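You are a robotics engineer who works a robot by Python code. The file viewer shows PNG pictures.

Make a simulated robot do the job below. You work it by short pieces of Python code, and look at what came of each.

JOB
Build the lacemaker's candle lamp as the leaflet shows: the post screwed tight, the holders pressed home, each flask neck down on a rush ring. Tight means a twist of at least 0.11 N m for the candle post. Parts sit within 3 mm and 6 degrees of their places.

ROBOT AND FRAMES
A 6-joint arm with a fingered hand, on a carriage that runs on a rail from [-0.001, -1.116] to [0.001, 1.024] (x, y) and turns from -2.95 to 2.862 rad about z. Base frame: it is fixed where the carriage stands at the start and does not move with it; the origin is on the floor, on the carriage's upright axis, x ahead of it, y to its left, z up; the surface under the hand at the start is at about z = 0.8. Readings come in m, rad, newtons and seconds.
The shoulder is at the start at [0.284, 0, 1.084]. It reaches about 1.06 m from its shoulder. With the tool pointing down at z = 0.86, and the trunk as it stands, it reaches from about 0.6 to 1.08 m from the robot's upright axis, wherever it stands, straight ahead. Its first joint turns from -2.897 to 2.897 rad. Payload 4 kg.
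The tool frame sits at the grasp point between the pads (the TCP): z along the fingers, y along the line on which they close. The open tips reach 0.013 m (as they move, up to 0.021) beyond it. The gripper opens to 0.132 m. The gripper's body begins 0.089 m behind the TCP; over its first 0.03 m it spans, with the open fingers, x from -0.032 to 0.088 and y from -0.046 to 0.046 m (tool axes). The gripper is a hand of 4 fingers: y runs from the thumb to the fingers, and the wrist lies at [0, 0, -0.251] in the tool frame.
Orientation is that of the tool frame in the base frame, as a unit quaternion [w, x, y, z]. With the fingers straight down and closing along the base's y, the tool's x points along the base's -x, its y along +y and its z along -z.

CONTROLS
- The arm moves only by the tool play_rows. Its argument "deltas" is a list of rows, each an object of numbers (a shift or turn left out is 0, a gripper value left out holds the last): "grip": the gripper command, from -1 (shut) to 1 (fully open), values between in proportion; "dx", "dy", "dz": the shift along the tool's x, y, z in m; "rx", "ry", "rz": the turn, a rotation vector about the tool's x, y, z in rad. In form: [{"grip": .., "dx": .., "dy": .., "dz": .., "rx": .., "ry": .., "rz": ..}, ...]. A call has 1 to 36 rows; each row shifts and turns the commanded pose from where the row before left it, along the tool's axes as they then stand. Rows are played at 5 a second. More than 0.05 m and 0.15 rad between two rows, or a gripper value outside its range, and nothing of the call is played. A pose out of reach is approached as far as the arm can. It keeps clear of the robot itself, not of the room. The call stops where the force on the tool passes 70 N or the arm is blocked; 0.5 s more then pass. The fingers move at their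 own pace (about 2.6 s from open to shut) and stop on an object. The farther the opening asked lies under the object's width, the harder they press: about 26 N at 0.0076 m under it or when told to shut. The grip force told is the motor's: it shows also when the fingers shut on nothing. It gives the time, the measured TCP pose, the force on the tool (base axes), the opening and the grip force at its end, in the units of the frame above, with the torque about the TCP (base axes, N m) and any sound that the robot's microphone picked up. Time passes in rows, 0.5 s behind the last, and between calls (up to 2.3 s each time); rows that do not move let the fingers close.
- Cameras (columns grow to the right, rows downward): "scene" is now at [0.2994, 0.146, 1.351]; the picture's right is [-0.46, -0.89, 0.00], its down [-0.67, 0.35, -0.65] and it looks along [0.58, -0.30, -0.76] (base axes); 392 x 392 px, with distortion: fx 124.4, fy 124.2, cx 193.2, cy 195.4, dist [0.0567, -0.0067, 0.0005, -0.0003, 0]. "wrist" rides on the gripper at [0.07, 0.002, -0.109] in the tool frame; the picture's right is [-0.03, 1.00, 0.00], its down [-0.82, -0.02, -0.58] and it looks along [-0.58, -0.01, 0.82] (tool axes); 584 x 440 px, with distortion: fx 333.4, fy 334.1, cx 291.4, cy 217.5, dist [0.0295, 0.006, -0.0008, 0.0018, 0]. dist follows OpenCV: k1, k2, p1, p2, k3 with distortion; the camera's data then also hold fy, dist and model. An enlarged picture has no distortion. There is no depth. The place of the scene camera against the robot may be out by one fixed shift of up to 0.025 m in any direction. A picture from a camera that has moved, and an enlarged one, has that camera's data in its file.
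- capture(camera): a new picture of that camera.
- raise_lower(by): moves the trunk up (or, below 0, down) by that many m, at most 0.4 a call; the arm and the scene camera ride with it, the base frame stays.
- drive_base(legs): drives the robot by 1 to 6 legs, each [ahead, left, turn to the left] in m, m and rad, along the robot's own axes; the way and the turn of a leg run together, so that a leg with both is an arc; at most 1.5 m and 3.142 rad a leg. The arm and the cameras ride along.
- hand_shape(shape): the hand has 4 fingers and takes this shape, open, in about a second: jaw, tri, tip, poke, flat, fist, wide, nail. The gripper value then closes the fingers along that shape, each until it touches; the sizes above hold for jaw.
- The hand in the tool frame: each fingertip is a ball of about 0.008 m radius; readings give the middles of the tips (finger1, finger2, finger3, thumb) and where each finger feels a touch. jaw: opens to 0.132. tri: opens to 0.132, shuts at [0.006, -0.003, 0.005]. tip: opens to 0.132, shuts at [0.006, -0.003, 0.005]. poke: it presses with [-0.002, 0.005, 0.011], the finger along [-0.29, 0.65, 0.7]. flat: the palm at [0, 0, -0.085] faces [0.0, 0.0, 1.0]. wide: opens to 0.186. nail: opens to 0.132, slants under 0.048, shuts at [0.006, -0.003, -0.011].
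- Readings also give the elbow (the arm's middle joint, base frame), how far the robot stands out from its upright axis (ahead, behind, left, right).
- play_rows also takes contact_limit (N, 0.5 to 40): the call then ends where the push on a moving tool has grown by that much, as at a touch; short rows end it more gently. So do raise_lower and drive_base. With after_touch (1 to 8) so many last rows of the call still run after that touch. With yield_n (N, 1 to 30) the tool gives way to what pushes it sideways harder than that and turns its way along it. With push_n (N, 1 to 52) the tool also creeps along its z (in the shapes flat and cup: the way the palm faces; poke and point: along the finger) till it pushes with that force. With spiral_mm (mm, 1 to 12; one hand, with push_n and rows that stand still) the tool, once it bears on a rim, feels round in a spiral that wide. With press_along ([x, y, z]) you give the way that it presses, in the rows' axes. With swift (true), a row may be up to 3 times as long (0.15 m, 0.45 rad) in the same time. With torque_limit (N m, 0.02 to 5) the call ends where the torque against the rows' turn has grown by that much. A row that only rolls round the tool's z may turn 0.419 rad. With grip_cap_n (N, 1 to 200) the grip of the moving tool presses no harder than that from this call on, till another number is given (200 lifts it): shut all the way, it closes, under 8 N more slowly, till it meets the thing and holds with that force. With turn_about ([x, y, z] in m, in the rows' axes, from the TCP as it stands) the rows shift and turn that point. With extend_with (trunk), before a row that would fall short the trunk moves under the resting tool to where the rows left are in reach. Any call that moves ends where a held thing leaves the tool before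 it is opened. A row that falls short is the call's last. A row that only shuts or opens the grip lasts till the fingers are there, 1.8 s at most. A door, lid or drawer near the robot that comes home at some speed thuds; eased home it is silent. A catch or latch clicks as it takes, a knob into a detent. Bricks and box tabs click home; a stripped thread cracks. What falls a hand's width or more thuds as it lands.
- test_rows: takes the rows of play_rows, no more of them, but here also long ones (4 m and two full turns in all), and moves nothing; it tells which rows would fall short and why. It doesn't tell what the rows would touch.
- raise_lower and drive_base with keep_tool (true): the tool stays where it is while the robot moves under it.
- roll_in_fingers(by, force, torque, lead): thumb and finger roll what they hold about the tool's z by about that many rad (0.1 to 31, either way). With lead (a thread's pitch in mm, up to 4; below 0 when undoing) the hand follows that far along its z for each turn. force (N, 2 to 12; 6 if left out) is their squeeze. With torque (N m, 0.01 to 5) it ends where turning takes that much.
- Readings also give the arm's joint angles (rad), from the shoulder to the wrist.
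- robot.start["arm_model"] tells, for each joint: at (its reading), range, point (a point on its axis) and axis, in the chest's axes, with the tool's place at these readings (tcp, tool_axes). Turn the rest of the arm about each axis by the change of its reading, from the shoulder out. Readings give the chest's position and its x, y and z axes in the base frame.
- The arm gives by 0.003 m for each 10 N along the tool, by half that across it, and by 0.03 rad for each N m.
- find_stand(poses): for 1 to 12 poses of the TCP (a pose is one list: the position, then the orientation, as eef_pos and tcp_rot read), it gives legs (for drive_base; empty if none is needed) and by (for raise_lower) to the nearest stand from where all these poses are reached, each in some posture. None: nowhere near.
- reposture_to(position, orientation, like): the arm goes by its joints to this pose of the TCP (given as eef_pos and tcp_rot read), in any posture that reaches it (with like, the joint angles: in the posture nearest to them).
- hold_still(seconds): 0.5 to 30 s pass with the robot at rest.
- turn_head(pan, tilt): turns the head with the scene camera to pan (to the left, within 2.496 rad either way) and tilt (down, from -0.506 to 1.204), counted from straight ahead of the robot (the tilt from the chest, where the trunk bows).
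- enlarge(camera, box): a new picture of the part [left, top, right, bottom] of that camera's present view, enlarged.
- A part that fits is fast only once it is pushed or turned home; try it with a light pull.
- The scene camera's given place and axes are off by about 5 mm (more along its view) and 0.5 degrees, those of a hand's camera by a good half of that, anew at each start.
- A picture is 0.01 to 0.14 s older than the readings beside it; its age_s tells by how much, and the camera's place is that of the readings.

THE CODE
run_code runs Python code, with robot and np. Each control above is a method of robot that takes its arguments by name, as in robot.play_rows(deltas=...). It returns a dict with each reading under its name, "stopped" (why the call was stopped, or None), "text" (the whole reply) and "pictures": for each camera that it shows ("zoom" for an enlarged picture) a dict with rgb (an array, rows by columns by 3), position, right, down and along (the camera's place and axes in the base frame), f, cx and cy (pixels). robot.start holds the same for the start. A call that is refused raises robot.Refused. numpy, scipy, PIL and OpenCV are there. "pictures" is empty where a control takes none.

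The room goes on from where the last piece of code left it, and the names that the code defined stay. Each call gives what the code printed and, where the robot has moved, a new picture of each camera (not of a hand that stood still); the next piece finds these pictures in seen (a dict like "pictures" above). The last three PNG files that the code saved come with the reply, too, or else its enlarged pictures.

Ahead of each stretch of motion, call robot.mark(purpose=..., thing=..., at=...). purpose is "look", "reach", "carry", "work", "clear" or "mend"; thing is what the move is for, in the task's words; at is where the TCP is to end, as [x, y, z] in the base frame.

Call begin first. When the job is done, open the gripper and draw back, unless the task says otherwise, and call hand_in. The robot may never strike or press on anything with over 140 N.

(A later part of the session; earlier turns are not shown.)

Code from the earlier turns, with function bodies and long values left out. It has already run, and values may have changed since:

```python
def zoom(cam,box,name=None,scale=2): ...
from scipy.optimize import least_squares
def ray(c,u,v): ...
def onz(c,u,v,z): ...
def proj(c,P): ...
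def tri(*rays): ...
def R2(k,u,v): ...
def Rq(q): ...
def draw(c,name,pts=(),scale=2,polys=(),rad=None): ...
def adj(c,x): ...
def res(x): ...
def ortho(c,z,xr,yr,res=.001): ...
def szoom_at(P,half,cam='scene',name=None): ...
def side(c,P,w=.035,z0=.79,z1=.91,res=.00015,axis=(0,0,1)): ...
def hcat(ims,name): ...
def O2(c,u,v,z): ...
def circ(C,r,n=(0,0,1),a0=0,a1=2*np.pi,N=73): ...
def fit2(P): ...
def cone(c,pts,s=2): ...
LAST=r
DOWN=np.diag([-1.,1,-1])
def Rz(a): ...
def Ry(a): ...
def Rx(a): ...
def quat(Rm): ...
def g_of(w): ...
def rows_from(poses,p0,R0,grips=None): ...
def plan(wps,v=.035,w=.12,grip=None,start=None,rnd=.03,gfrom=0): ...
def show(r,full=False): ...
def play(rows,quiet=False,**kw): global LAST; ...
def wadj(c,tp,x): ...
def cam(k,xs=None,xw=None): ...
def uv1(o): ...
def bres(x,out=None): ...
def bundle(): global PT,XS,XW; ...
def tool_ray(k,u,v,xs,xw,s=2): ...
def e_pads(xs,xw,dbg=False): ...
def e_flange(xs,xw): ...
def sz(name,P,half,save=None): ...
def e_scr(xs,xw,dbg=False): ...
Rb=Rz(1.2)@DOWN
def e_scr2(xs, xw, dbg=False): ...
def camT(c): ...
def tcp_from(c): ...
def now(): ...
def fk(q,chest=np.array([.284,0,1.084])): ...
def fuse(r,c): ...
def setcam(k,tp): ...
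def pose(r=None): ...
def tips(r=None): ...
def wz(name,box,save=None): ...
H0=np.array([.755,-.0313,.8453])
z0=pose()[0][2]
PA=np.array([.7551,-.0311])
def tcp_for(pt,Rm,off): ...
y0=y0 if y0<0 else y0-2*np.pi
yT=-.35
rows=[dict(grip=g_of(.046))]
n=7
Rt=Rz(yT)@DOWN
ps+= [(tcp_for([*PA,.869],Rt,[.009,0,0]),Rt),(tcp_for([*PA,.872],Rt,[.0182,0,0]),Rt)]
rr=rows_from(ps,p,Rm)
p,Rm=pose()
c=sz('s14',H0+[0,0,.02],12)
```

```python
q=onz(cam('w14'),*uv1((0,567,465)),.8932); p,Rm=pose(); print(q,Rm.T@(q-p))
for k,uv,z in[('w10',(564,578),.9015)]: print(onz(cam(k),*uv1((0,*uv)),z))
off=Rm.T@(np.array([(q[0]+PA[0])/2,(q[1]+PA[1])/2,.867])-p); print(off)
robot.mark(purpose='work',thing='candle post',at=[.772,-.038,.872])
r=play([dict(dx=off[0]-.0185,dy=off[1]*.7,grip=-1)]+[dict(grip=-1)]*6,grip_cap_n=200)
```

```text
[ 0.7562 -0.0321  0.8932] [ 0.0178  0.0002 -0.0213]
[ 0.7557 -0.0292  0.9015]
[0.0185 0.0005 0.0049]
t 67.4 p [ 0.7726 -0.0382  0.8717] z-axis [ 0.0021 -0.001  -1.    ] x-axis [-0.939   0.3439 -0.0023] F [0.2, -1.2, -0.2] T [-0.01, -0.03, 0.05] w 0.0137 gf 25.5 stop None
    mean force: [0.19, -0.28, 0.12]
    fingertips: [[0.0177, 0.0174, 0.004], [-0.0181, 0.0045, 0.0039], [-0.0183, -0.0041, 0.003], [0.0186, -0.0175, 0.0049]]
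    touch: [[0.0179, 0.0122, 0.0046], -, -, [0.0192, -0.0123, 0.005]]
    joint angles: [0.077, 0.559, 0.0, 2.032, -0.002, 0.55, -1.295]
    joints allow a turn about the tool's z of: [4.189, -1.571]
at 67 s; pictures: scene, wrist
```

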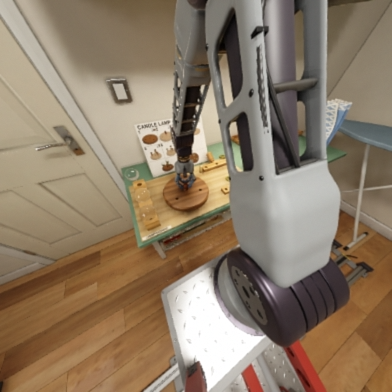

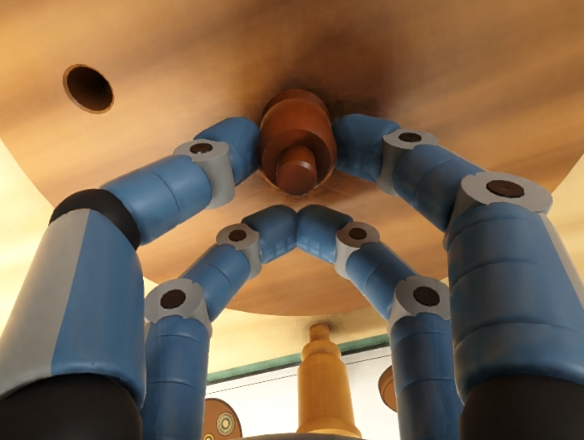

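```python
def tq(r,pt=None):
    p,Rm=pose(r); F=np.array(r.get('mean force',r['ft_force'])); T=np.array(r['ft_torque']); pt=np.array([*PA,p[2]])
    return (T+np.cross(p-pt,F))[2]
def yaw(r=None): M=pose(r)[1]@DOWN.T; return np.arctan2(M[1,0],M[0,0])
y1=yaw()
r=play([dict(rz=.04)]*25,turn_about=[.0183,0,0],torque_limit=.17); print('turned',y1-yaw(),'torque about post',tq(r))
```

```text
t 69.5 p [ 0.771  -0.0409  0.8716] z-axis [ 0.0018 -0.0029 -1.    ] x-axis [-0.8728  0.4881 -0.003 ] F [0.5, -0.9, 0.5] T [-0.04, -0.02, 0.11] w 0.0136 gf 25.3 stop stopped in row 5: the torque grew by the amount asked; the commanded pose is now the measured one
    fingertips: [[0.0177, 0.0174, 0.004], [-0.0181, 0.0045, 0.0039], [-0.0183, -0.0041, 0.003], [0.0187, -0.017, 0.0043]]
    touch: [[0.0179, 0.0133, 0.0039], -, -, [0.0184, -0.0129, 0.0044]]
    joint angles: [0.082, 0.557, 0.0, 2.035, -0.005, 0.548, -1.138]
    joints allow a turn about the tool's z of: [4.014, -1.745]
    stopped in row 5: the torque grew by the amount asked; the commanded pose is now the measured one
turned 0.15888546528869768 torque about post 0.10057094422120053
at 69 s; pictures: scene, wrist
```

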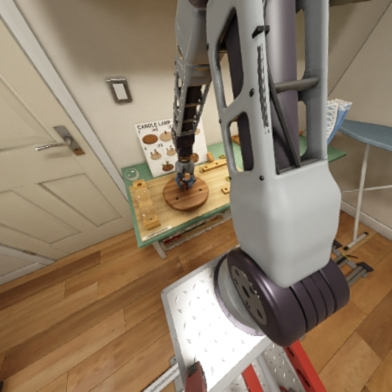

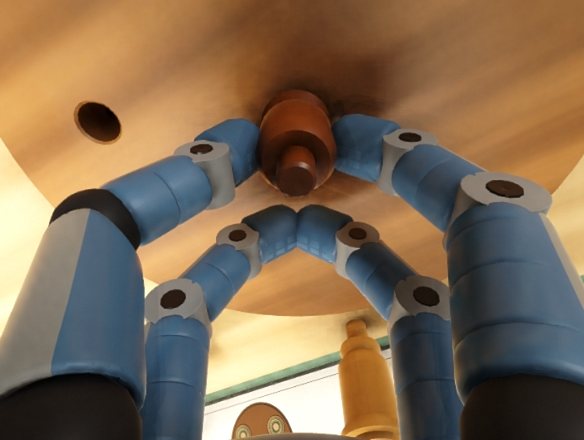

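```python
y1=yaw()
r=play([dict(rz=.015)]*4+[{},{}],turn_about=[.0183,0,0],torque_limit=.14); print('turned',y1-yaw(),'torque about post',tq(r))
```

```text
t 71.9 p [ 0.7703 -0.0413  0.8719] z-axis [ 0.0008 -0.0041 -1.    ] x-axis [-0.843   0.5378 -0.0028] F [-0.3, -1.1, 0.5] T [-0.02, 0.0, 0.22] w 0.0137 gf 26.4 stop None
    mean force: [-0.4, -1.0, -0.08]
    fingertips: [[0.0177, 0.0174, 0.004], [-0.0181, 0.0045, 0.0039], [-0.0183, -0.0041, 0.003], [0.0187, -0.017, 0.0043]]
    touch: [[0.0184, 0.0127, 0.0045], -, -, [0.0178, -0.0132, 0.0049]]
    joint angles: [0.082, 0.557, 0.0, 2.035, -0.007, 0.548, -1.079]
    joints allow a turn about the tool's z of: [4.014, -1.92]
turned 0.0579838628680418 torque about post 0.20070111439760804
at 72 s; pictures: scene, wrist
```

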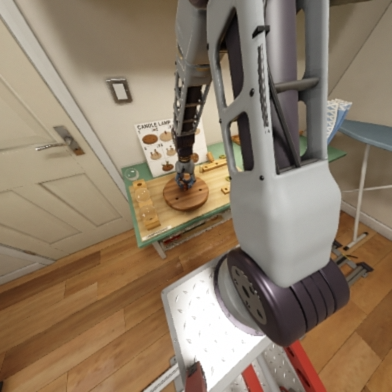

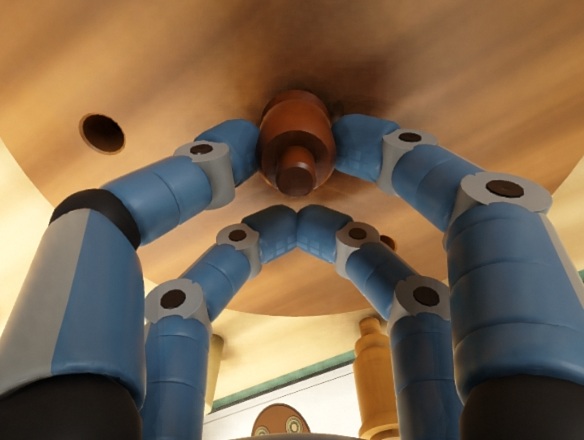

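```python
# socket from the first pictures, with the refined calibration
print(O2(cam('s_c'),416,201,.837), O2(cam('s_c'),405,236,.818))
robot.mark(purpose='clear',thing='candle post',at=[.77,-.041,.93])
r=play([dict(grip=g_of(.046))],quiet=True)
sock=O2(cam('s_c'),416,201,.837)
OFF=np.array([.0183,0,.0045])
p,Rm=pose()
robot.mark(purpose='reach',thing='candle socket',at=tcp_for([sock[0],sock[1],.8295],DOWN,OFF).tolist())
T=tcp_for([sock[0],sock[1],.875],DOWN,OFF)
r=play(plan([([p[0],p[1],.945],Rm),([T[0],T[1]+.02,.945],DOWN),(T,DOWN)],v=.04,rnd=.025))
print(pose()[0]-T)
c=wz('w15',[170,30,420,218],'a.png'); sz('s15',[.78,-.5,.85],14,'b.png');
```

```text
[ 0.8007 -0.5073  0.837 ] [ 0.8008 -0.5088  0.818 ]
t 77.5 p [ 0.8182 -0.5074  0.8781] z-axis [-0.0015  0.0016 -1.    ] x-axis [-1.      0.0026  0.0015] F [-0.1, 1.0, 0.8] T [-0.01, 0.01, -0.03] w 0.0453 gf 0.0 stop None
    fingertips: [[0.0182, 0.0314, 0.0053], [-0.0183, 0.0295, 0.0056], [-0.0172, -0.0311, 0.0052], [0.0184, -0.0306, 0.0052]]
    joint angles: [0.759, 1.033, 0.0, 1.016, 0.0, 1.096, -2.327]
    joints allow a turn about the tool's z of: [5.236, -0.524]
[-0.0008 -0.0001 -0.0014]
at 77 s; pictures: scene, wrist, a.png, b.png
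```

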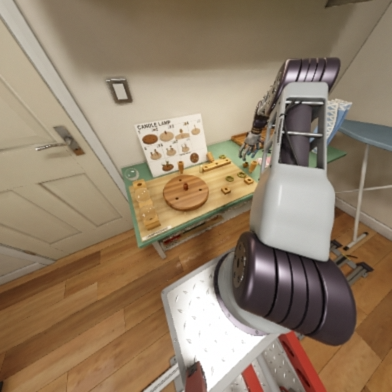

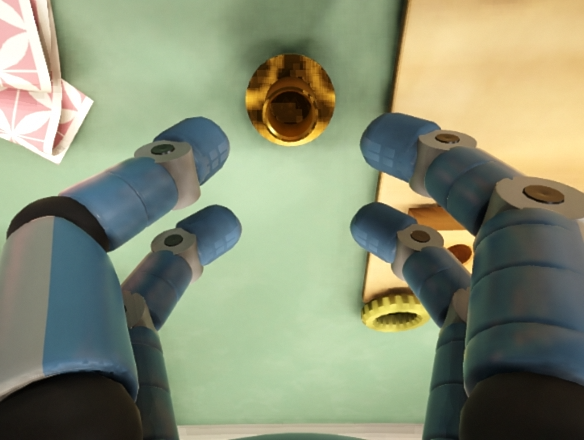

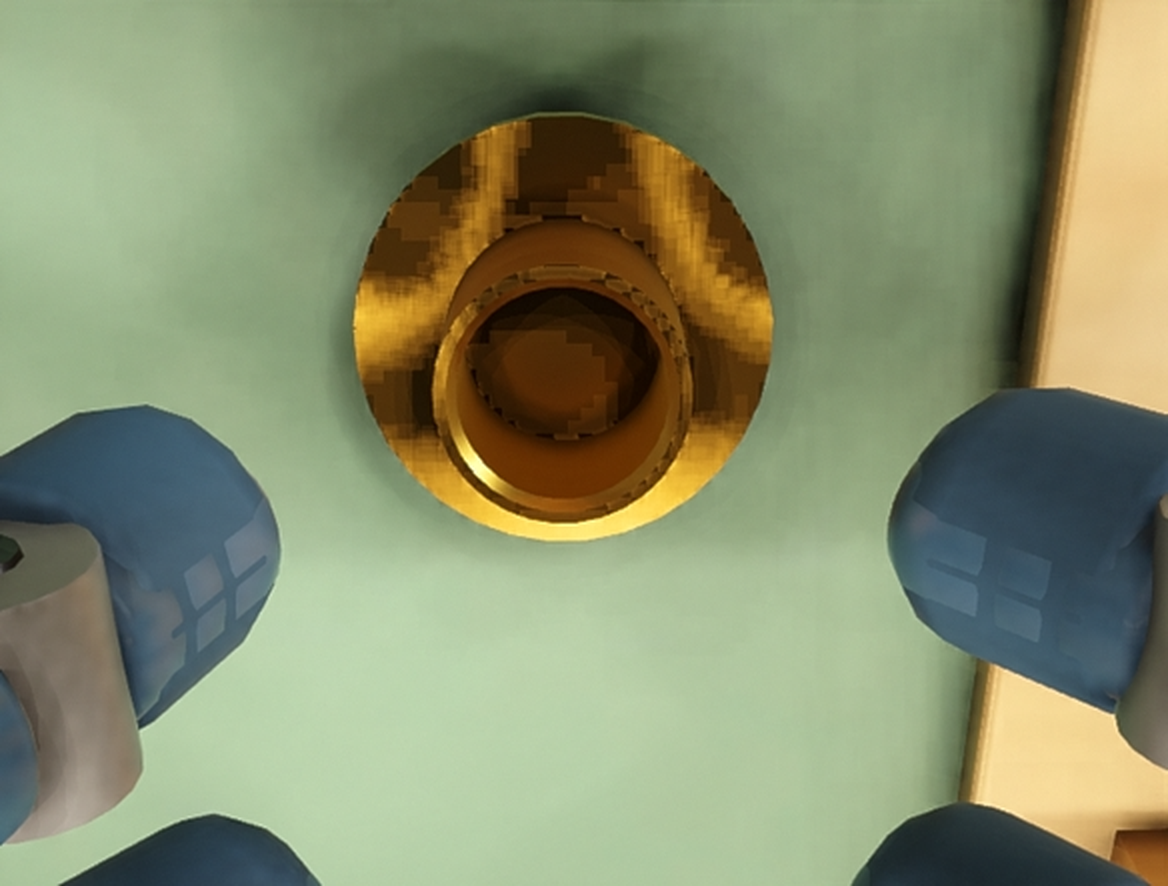

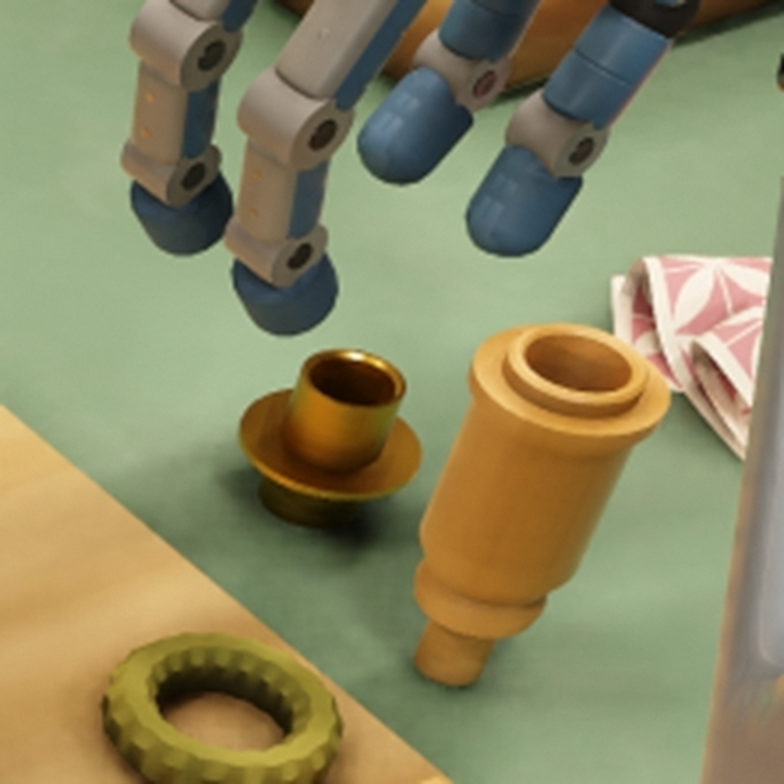

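```python
def fitcirc(obs,x0,rfix=None,zfix=None):
    """obs: [(key,[(u,v),..])] in 2x pixels; horizontal circle"""
    rs=[ray(cam(k),*uv1((0,u,v))) for k,pts in obs for u,v in pts]
    def f(x):
        z=x[2] if zfix is None else zfix; R=x[3] if rfix is None else rfix
        return [np.linalg.norm((o+d*(z-o[2])/d[2])[:2]-x[:2])-R for o,d in rs]+[1e-4*(x[2]-z),1e-4*(x[3]-R)]
    s=least_squares(f,x0,x_scale=.001); return s.x,np.abs(s.fun).max()
print(fitcirc([('w15',[(353,325),(560,111),(774,325),(565,542)]),('s15',[(239,437),(421,452),(340,499)])],[.8,-.508,.818,.022]))
print(fitcirc([('w15',[(432,395),(560,266),(693,395),(563,522)]),('s15',[(300,375),(406,382),(350,350)])],[.8,-.508,.836,.012]))
print(tri(ray(cam('w15'),*uv1((0,562,394))),ray(cam('s15'),*uv1((0,353,378)))))
```

```text
(array([ 0.8015, -0.509 ,  0.818 ,  0.0224]), np.float64(0.0007628827632663836))
(array([ 0.8016, -0.509 ,  0.8372,  0.0125]), np.float64(0.000429512740285418))
(array([ 0.8012, -0.5089,  0.8376]), [5.090064764235899e-05, 5.090064764235625e-05])
at 77 s; pictures: none, as the robot has not moved
```

```python
sock=np.array([.8014,-.509,.8298]); T=tcp_for(sock,DOWN,OFF)
r=play(plan([(T,DOWN)],v=.016,grip=g_of(.04))); print(pose()[0]-T)
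c=wz('w16',[170,60,420,248],'a.png')
```

```text
t 79.0 p [ 0.8215 -0.5088  0.8354] z-axis [-0.0015  0.001  -1.    ] x-axis [-1.     -0.0041  0.0015] F [0.6, 0.3, -0.7] T [0.0, -0.03, -0.02] w 0.0388 gf 0.1 stop None
    fingertips: [[0.0181, 0.0273, 0.0051], [-0.0179, 0.0277, 0.0045], [-0.0182, -0.0288, 0.0053], [0.0191, -0.0268, 0.0046]]
    joint angles: [0.757, 1.096, 0.0, 1.004, 0.0, 1.044, -2.332]
    joints allow a turn about the tool's z of: [5.236, -0.524]
[0.0018 0.0002 0.0011]
at 79 s; pictures: scene, wrist, a.png
```

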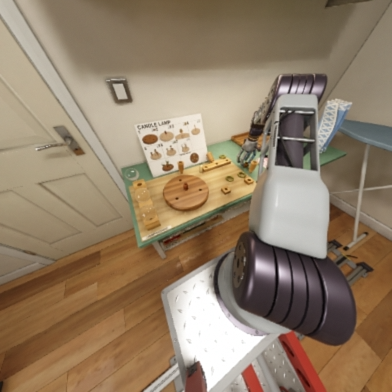

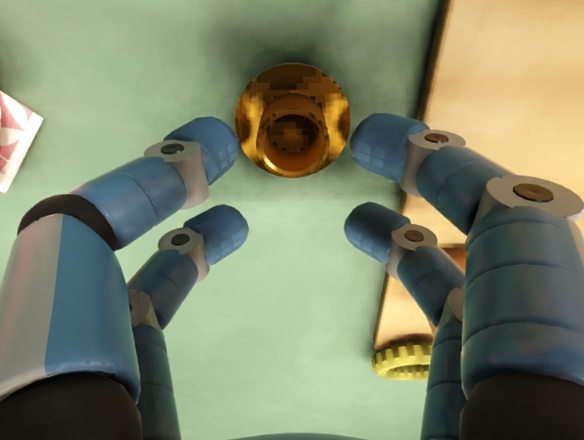

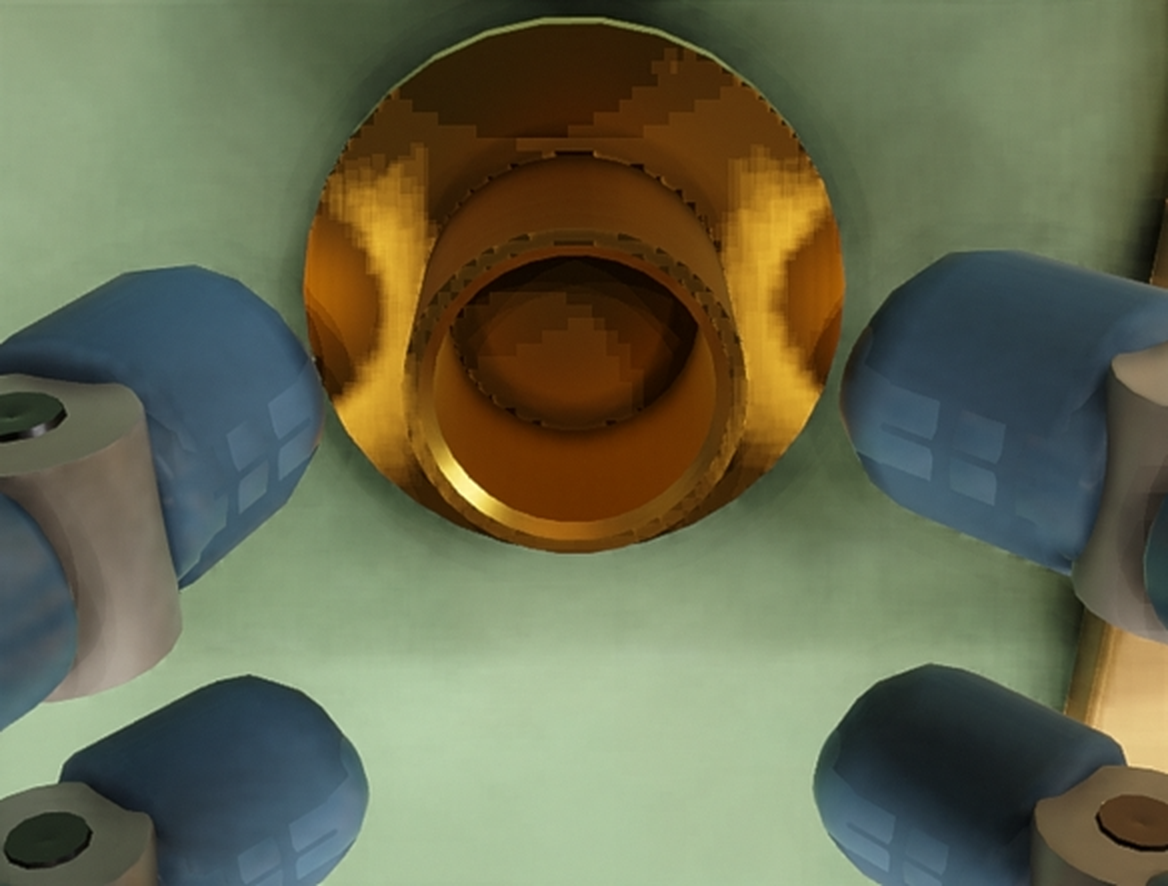

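```python
def intool(P): p,Rm=pose(); return Rm.T@(np.array(P)[:3]-p)
a,e=fitcirc([('w16',[(405,390),(575,230),(749,390),(577,546)])],[.8,-.508,.836,.012],rfix=.0125); print(a,e,intool(a))
b,e=fitcirc([('w16',[(304,285),(575,17),(846,290),(577,553)])],[.8,-.508,.818,.012],rfix=.0224); print(b,e,intool(b))
t=(intool(a)+intool(b))/2
r=play([dict(dx=t[0]-OFF[0],dy=t[1],dz=.0008),dict(grip=-1)]+[dict(grip=-1)]*4,grip_cap_n=20)
c=wz('w17',[170,60,420,248],'a.png')
```

```text
[ 0.8018 -0.5092  0.8356  0.0125] 0.00018800329016361965 [ 0.0197 -0.0003 -0.0002]
[ 0.8015 -0.5092  0.8185  0.0224] 0.00011090074652059592 [ 0.02   -0.0004  0.0169]
t 81.2 p [ 0.8198 -0.5087  0.8337] z-axis [-0.0013  0.0012 -1.    ] x-axis [-1.     -0.0047  0.0013] F [-0.3, -0.7, 0.6] T [0.02, -0.01, 0.02] w 0.0143 gf 20.3 stop None
    mean force: [0.09, 0.33, 0.15]
    fingertips: [[0.0178, 0.0186, 0.0048], [-0.0182, 0.0049, 0.0036], [-0.0178, -0.0047, 0.0042], [0.0184, -0.017, 0.0042]]
    touch: [[0.019, 0.0116, 0.005], -, -, [0.0174, -0.0121, 0.0039]]
    joint angles: [0.759, 1.096, 0.0, 1.011, 0.0, 1.037, -2.335]
    joints allow a turn about the tool's z of: [5.236, -0.524]
at 81 s; pictures: scene, wrist, a.png
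```

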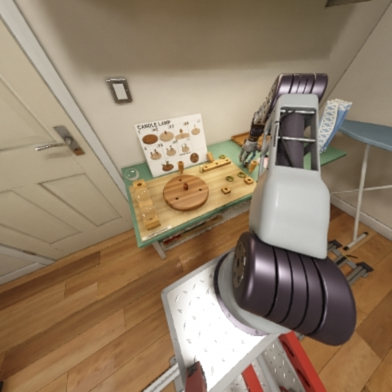

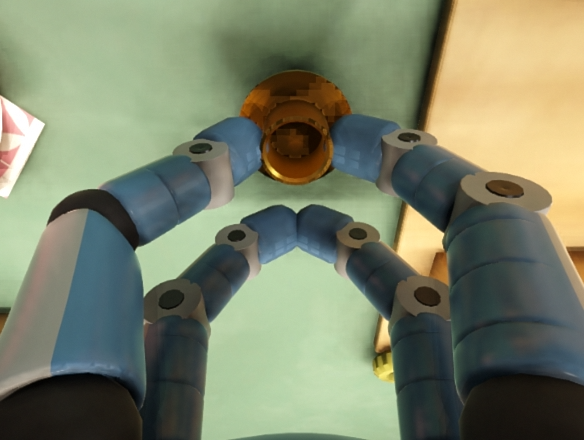

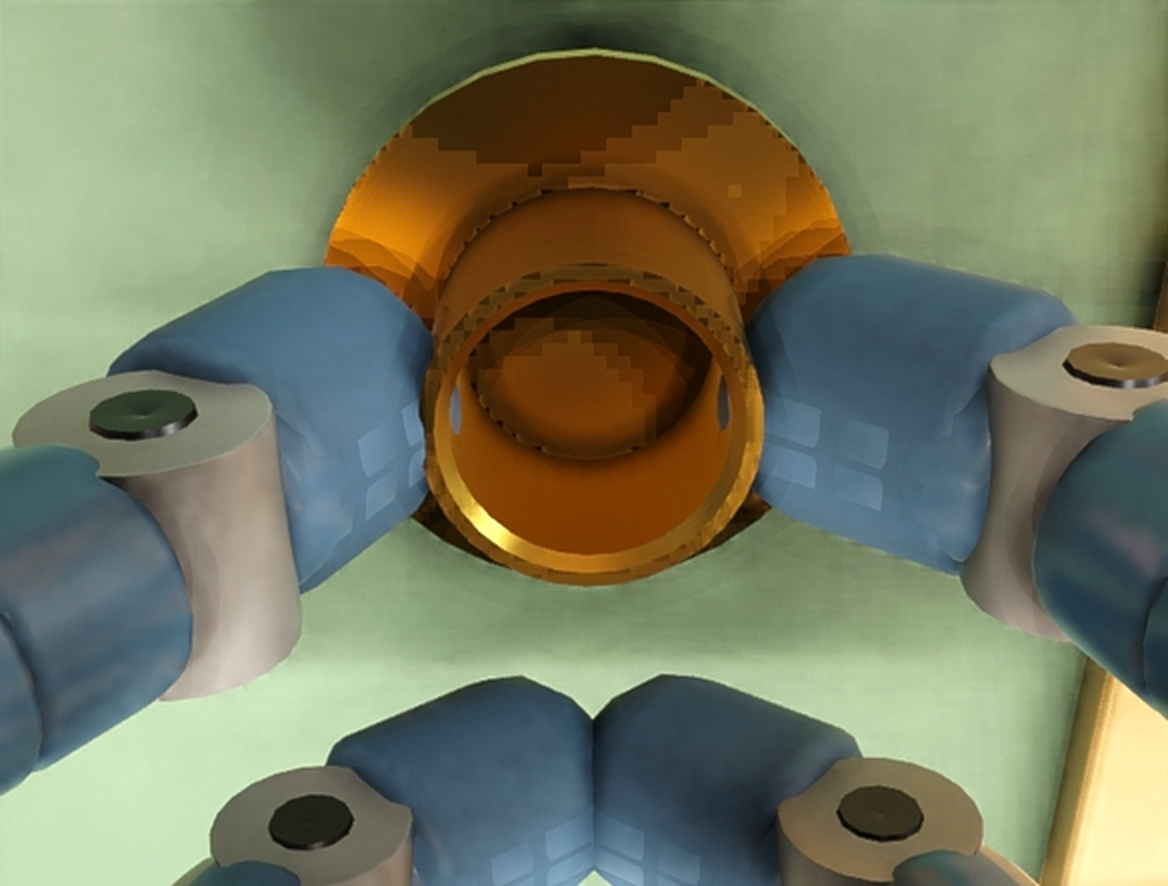

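```python
p,Rm=pose()
T=tcp_for([*PA,0],DOWN,[.0183,.0006,0]); T[2]=.938
robot.mark(purpose='carry',thing='candle socket',at=[T[0],T[1],.914])
r=play(plan([([p[0],p[1],.955],DOWN),([T[0],T[1]-.03,.96],DOWN),(T,DOWN)],v=.04,rnd=.025)); print(pose()[0]-T)
c=wz('w18',[170,20,420,208],'a.png'); c=sz('s18',[*PA,.9],12,'b.png'); side(c,H0,z0=.86,z1=.95,res=.0001).save('c.png')
```

```text
t 85.2 p [ 0.7744 -0.0319  0.9365] z-axis [ 0.0018 -0.0045 -1.    ] x-axis [-1.      0.0014 -0.0018] F [0.4, -0.4, -0.6] T [0.0, 0.0, -0.06] w 0.0142 gf 20.1 stop None
    fingertips: [[0.0178, 0.0186, 0.0048], [-0.0182, 0.0049, 0.0036], [-0.0178, -0.0047, 0.0042], [0.0184, -0.017, 0.0042]]
    touch: [[0.0187, 0.0127, 0.0053], -, -, [0.0171, -0.0117, 0.0039]]
    joint angles: [0.063, 0.445, 0.0, 1.998, -0.005, 0.696, -1.628]
    joints allow a turn about the tool's z of: [4.538, -1.396]
[ 0.001  -0.0002 -0.0015]
at 85 s; pictures: scene, wrist, a.png, b.png, c.png
```

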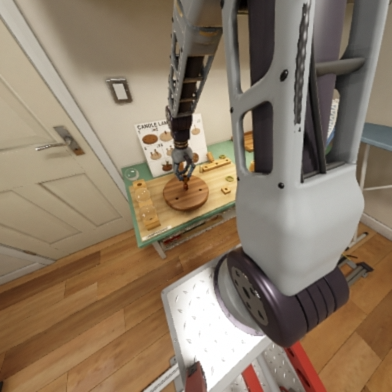

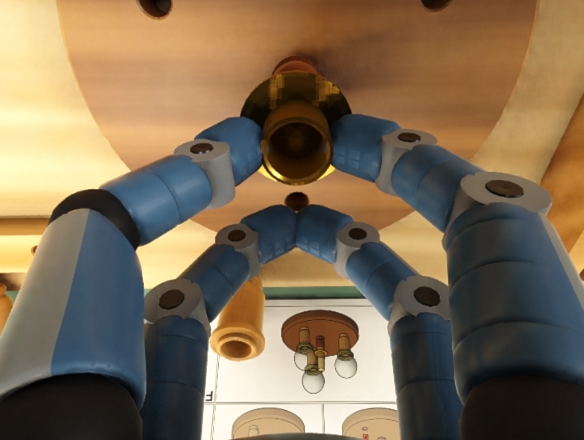

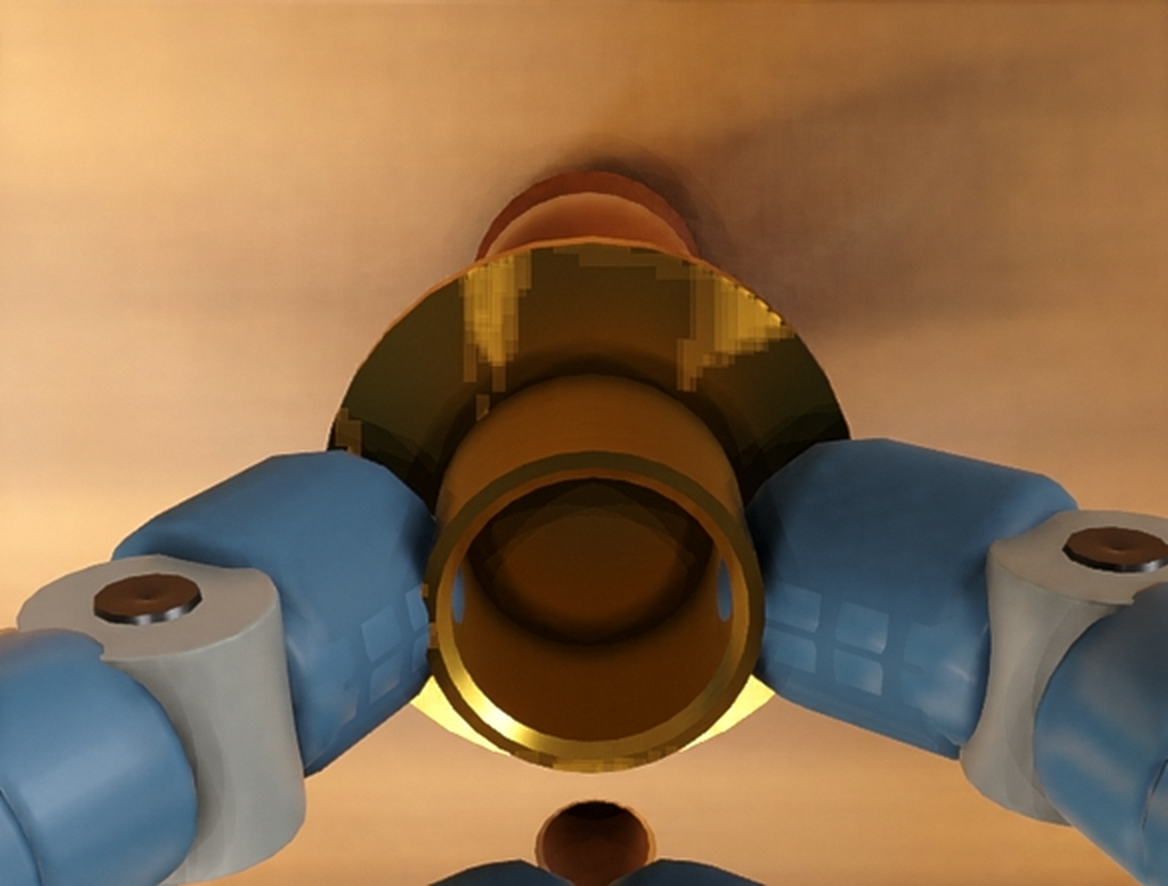

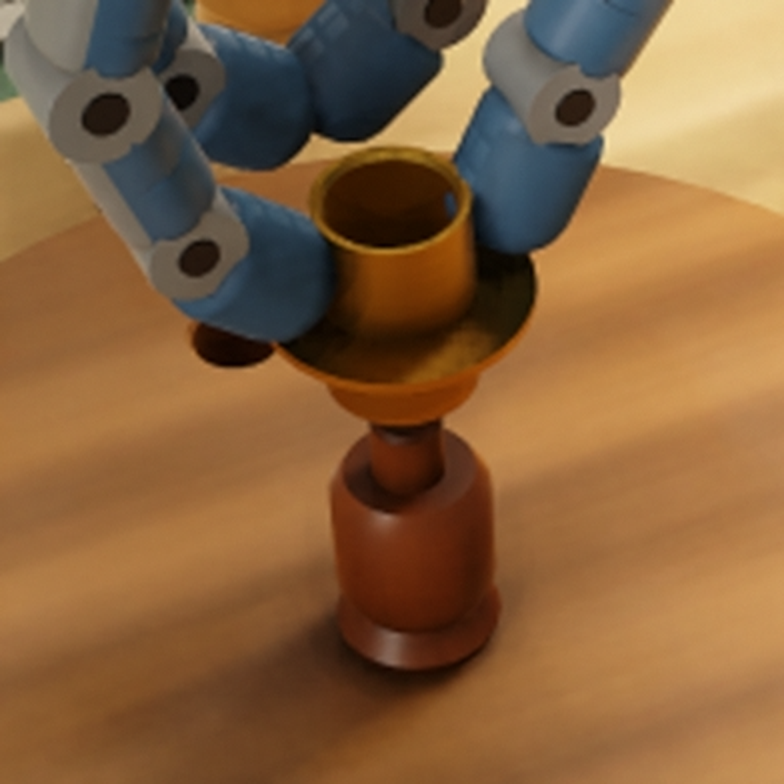

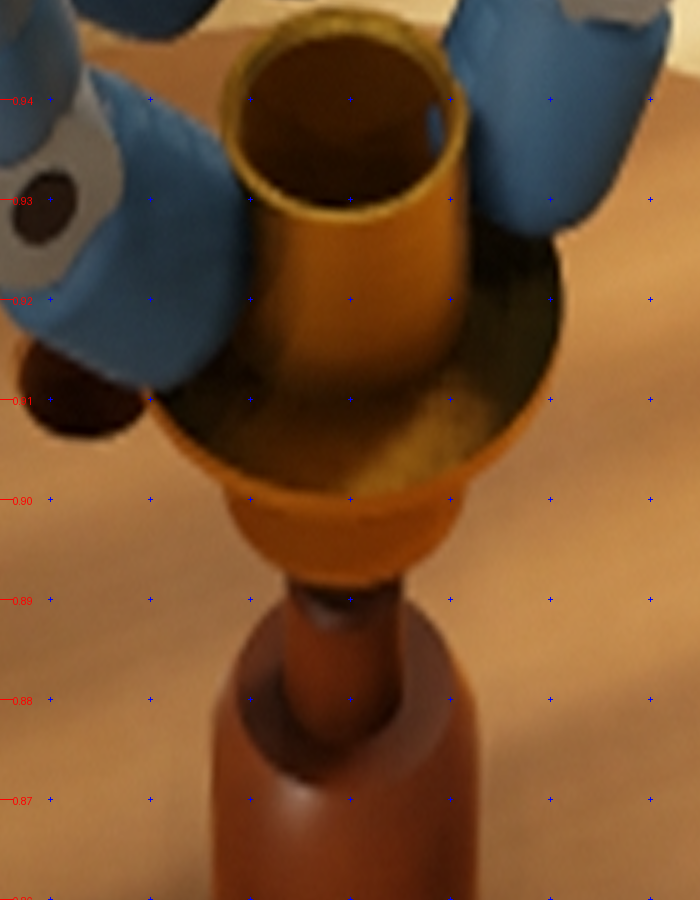

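```python
a,e=fitcirc([('w18',[(426,612),(595,451),(765,612),(595,772)])],[.755,-.031,.938,.012],rfix=.0125); print(a,e,intool(a))
b,e=fitcirc([('w18',[(329,445),(593,238),(850,435),(412,700),(775,700),(400,322),(785,322)])],[.755,-.031,.92,.012],rfix=.0224); print(b,e,intool(b))
c_,e=fitcirc([('w18',[(477,258),(588,170),(697,256),(520,195),(655,195)])],[.755,-.031,.85,.0137],rfix=.0137,zfix=.8495); print(c_,e,intool(c_))
draw(cam('w18'),'a.png',[PT['hfar'][0]],polys=[circ([*PA,.8495],.0137),circ([*PA,.857],.013),circ(PT['hfar'][0],.009)])
```

```text
[ 0.7567 -0.0308  0.9393  0.0125] 0.00012358168192403395 [ 0.0177  0.001  -0.0028]
[ 0.757  -0.031   0.9206  0.0224] 0.00033999362254137286 [0.0174 0.001  0.0159]
[ 0.7554 -0.031   0.8495  0.0137] 0.00011515765858663256 [0.0191 0.0012 0.087 ]
at 85 s; pictures: a.png
```

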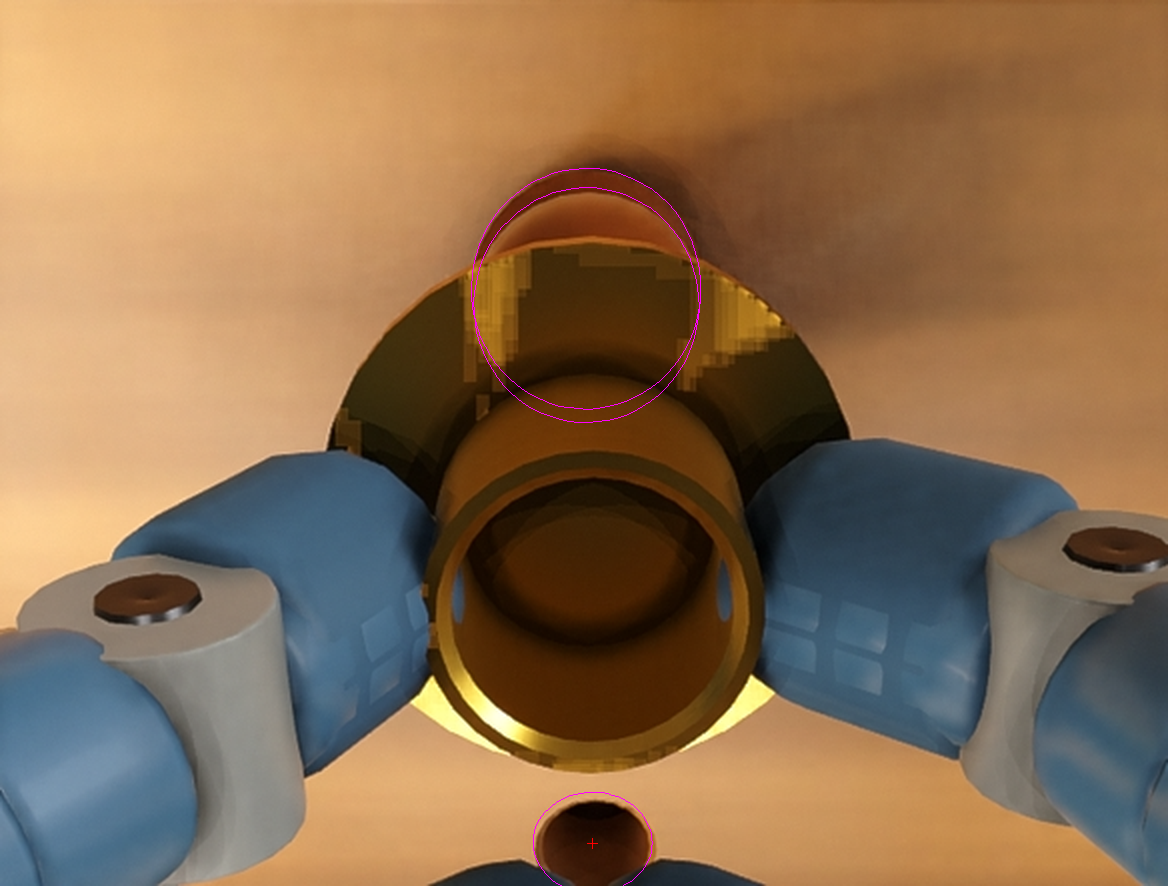

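```python
p,Rm=pose(); T=p+[-.0015,0,0]
ps=[(np.array([T[0],T[1],z]),DOWN) for z in np.r_[.932,np.arange(.929,.9105,-.002)]]
r=play(rows_from(ps,p,Rm),contact_limit=5); print(pose()[0])
c=sz('s19',[*PA,.9],12); side(c,H0,z0=.85,z1=.94,res=.0001).save('c.png')
```

```text
t 87.7 p [ 0.7726 -0.0327  0.92  ] z-axis [ 0.0033 -0.0012 -1.    ] x-axis [-1.      0.001  -0.0033] F [1.7, 0.7, -1.4] T [0.06, -0.05, -0.06] w 0.014 gf 20.0 stop stopped in row 10: the force on the tool changed by as much as was asked; the commanded pose now lies on the row's line, as far along as the tool got
    fingertips: [[0.0178, 0.0186, 0.0048], [-0.0182, 0.0049, 0.0036], [-0.0178, -0.0047, 0.0042], [0.0184, -0.017, 0.0042]]
    touch: [[0.0186, 0.0132, 0.0055], -, -, [0.018, -0.0122, 0.0041]]
    joint angles: [0.065, 0.468, 0.0, 2.016, -0.002, 0.654, -1.634]
    joints allow a turn about the tool's z of: [4.538, -1.222]
    stopped in row 10: the force on the tool changed by as much as was asked; the commanded pose now lies on the row's line, as far along as the tool got
[ 0.7726 -0.0327  0.92  ]
at 88 s; pictures: scene, wrist, c.png
```

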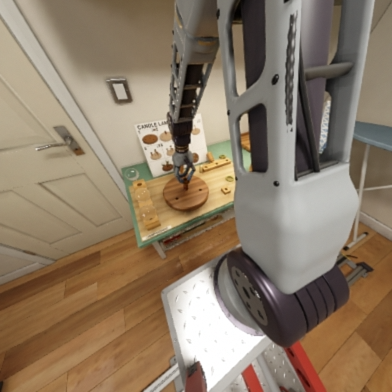

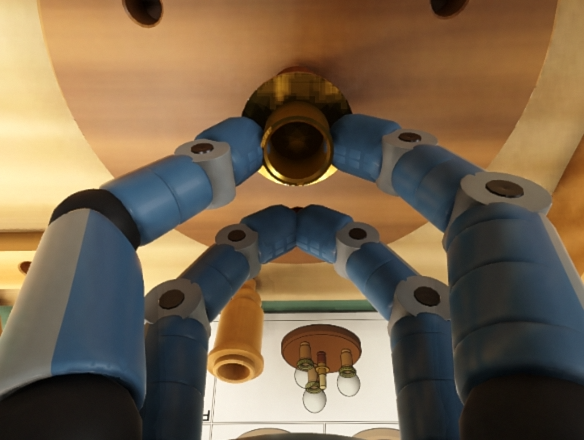

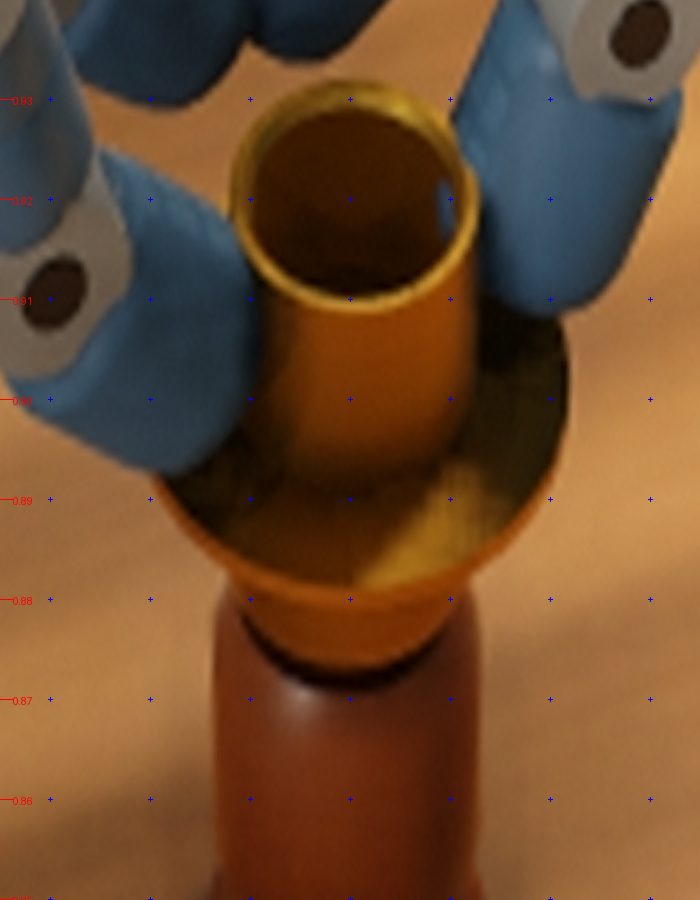

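```python
robot.mark(purpose='work',thing='candle socket',at=[.773,-.032,.914])
r=play([dict(dx=-.0003,dy=.0006)]+[{}]*7,push_n=15); print(pose()[0])
c=sz('s20',[*PA,.9],12); side(c,H0,z0=.85,z1=.94,res=.0001).save('c.png')
```

```text
t 89.5 p [ 0.7734 -0.0323  0.9132] z-axis [ 0.0006 -0.0016 -1.    ] x-axis [-1.      0.0024 -0.0006] F [2.8, 0.0, 12.9] T [0.02, 0.22, -0.03] w 0.0144 gf 20.1 stop None
    mean force: [2.1, 1.01, 9.95]
    fingertips: [[0.0182, 0.018, 0.0037], [-0.0182, 0.0049, 0.0036], [-0.0178, -0.0047, 0.0042], [0.018, -0.0159, 0.0039]]
    touch: [[0.0192, 0.0143, 0.0044], -, -, [0.0186, -0.012, 0.0035]]
    joint angles: [0.065, 0.483, 0.0, 2.014, -0.002, 0.644, -1.632]
    joints allow a turn about the tool's z of: [4.538, -1.222]
    heard: snap
[ 0.7734 -0.0323  0.9132]
at 89 s; pictures: scene, wrist, c.png
```

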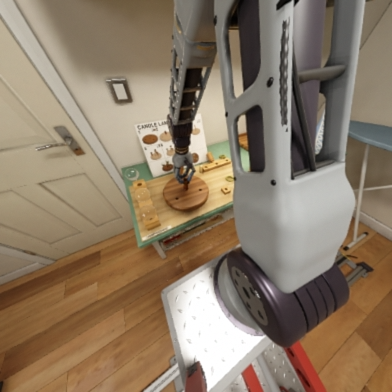

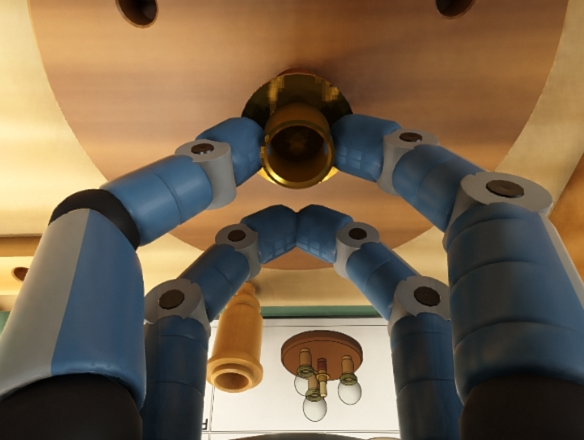

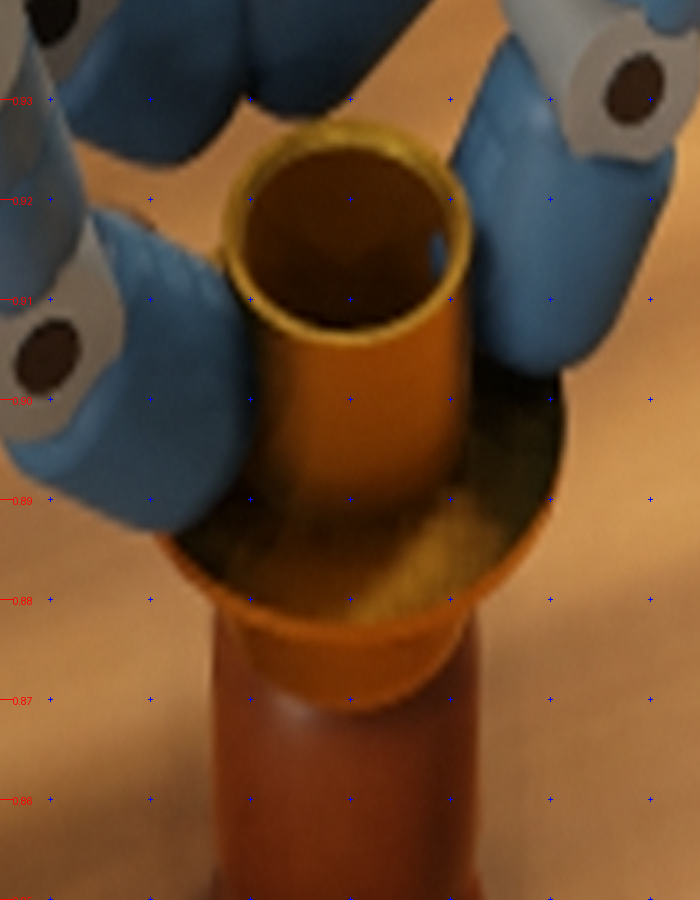

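```python
def pull(target=3.5):
    F=LAST['ft_force'][2]
    for i in range(4):
        step=min(.0025 if i==0 else .004,max(.0006,(F+target)*.0003))
        r=play([dict(dz=-step),{},{}],quiet=True); F=r['mean force'][2]; print('pull step',round(step,4),'Fz',F,'z',pose()[0][2],[l for l in r['text'].split('\n') if 'heard' in l])
        if F<-target*.7: break
    return r
r=pull()
```

```text
pull step 0.0025 Fz 8.05 z 0.9137064053872584 []
pull step 0.0035 Fz 2.16 z 0.9147698469911575 []
pull step 0.0017 Fz -0.38 z 0.9153331513024516 []
pull step 0.0009 Fz -0.46 z 0.9150158562194519 []
at 92 s; pictures: scene, wrist
```

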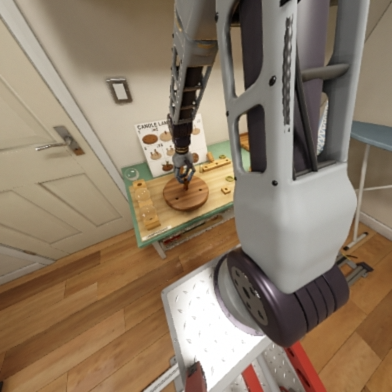

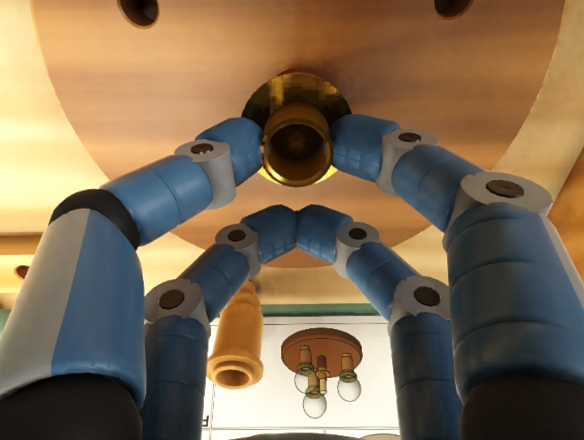

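```python
r=play([dict(dz=-.0022),{},{}]); print(pose()[0])
c=sz('s21',[*PA,.9],12); hcat([side(cam('s20'),H0,z0=.85,z1=.94,res=.0001),side(c,H0,z0=.85,z1=.94,res=.0001)],'c.png')
```

```text
t 93.0 p [ 0.7724 -0.0324  0.9157] z-axis [ 0.0038 -0.0006 -1.    ] x-axis [-1.      0.0026 -0.0038] F [2.9, 2.5, -5.4] T [0.08, -0.11, -0.01] w 0.0142 gf 19.7 stop None
    mean force: [1.91, 2.41, -5.7]
    fingertips: [[0.0177, 0.0175, 0.0052], [-0.0182, 0.0049, 0.0036], [-0.0178, -0.0047, 0.0042], [0.0193, -0.0169, 0.0052]]
    touch: [[0.019, 0.0126, 0.0052], -, -, [0.0182, -0.0118, 0.0037]]
    joint angles: [0.066, 0.475, 0.0, 2.019, 0.0, 0.644, -1.634]
    joints allow a turn about the tool's z of: [4.538, -1.222]
[ 0.7724 -0.0324  0.9157]
at 93 s; pictures: scene, wrist, c.png
```

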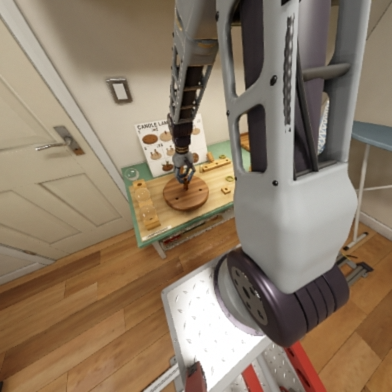

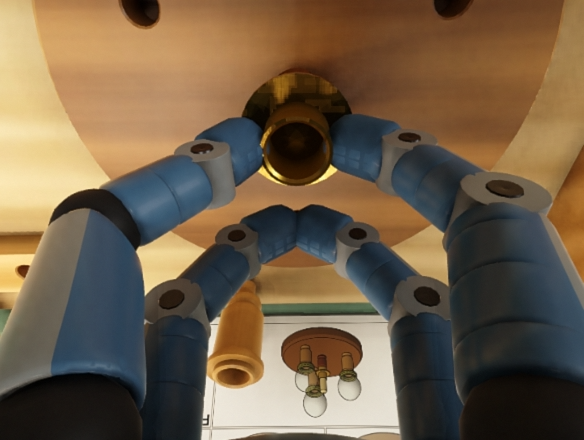

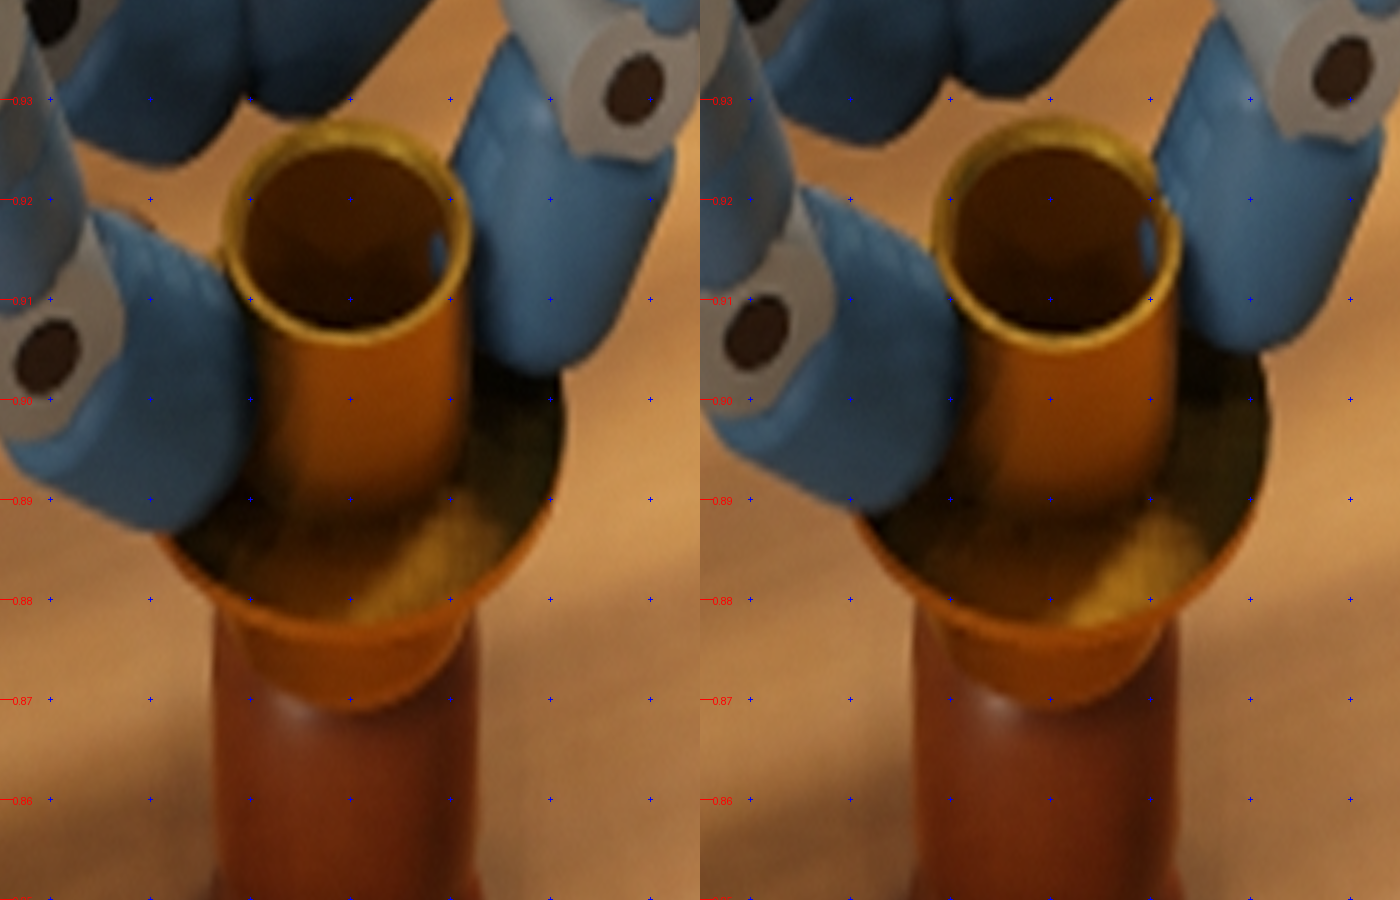

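```python
cand=O2(cam('s_b'),92,455,.81); print(cand, O2(cam('s_b'),97,350,.863))
cand=(cand+O2(cam('s_b'),97,350,.863))/2
robot.mark(purpose='clear',thing='candle socket',at=[.773,-.032,.95])
r=play([dict(grip=g_of(.04),dz=.0015),dict(grip=g_of(.04))],quiet=True)
p,Rm=pose()
robot.mark(purpose='reach',thing='candle',at=tcp_for([cand[0],cand[1],.85],DOWN,OFF).tolist())
T=tcp_for([cand[0],cand[1],.895],DOWN,OFF)
r=play(plan([([p[0],p[1],.96],DOWN),([T[0]-.01,T[1]+.01,.955],DOWN),(T,DOWN)],v=.035,rnd=.02))
print(pose()[0]-T)
c=wz('w22',[170,30,420,218],'a.png'); sz('s22',[cand[0],cand[1],.85],12,'b.png');
```

```text
[ 0.8835 -0.1987  0.81  ] [ 0.8848 -0.1991  0.863 ]
t 96.5 p [ 0.9033 -0.1971  0.8995] z-axis [ 0.0028  0.0039 -1.    ] x-axis [-1.     -0.     -0.0028] F [-0.1, 0.7, -0.5] T [-0.01, 0.04, -0.01] w 0.0403 gf 0.0 stop None
    fingertips: [[0.0177, 0.0295, 0.005], [-0.0181, 0.0283, 0.0046], [-0.0182, -0.028, 0.0051], [0.0196, -0.0277, 0.0051]]
    joint angles: [0.309, 0.792, 0.0, 1.449, 0.005, 0.899, -1.883]
    joints allow a turn about the tool's z of: [4.887, -1.047]
[ 0.0008  0.0018 -0.    ]
at 97 s; pictures: scene, wrist, a.png, b.png
```

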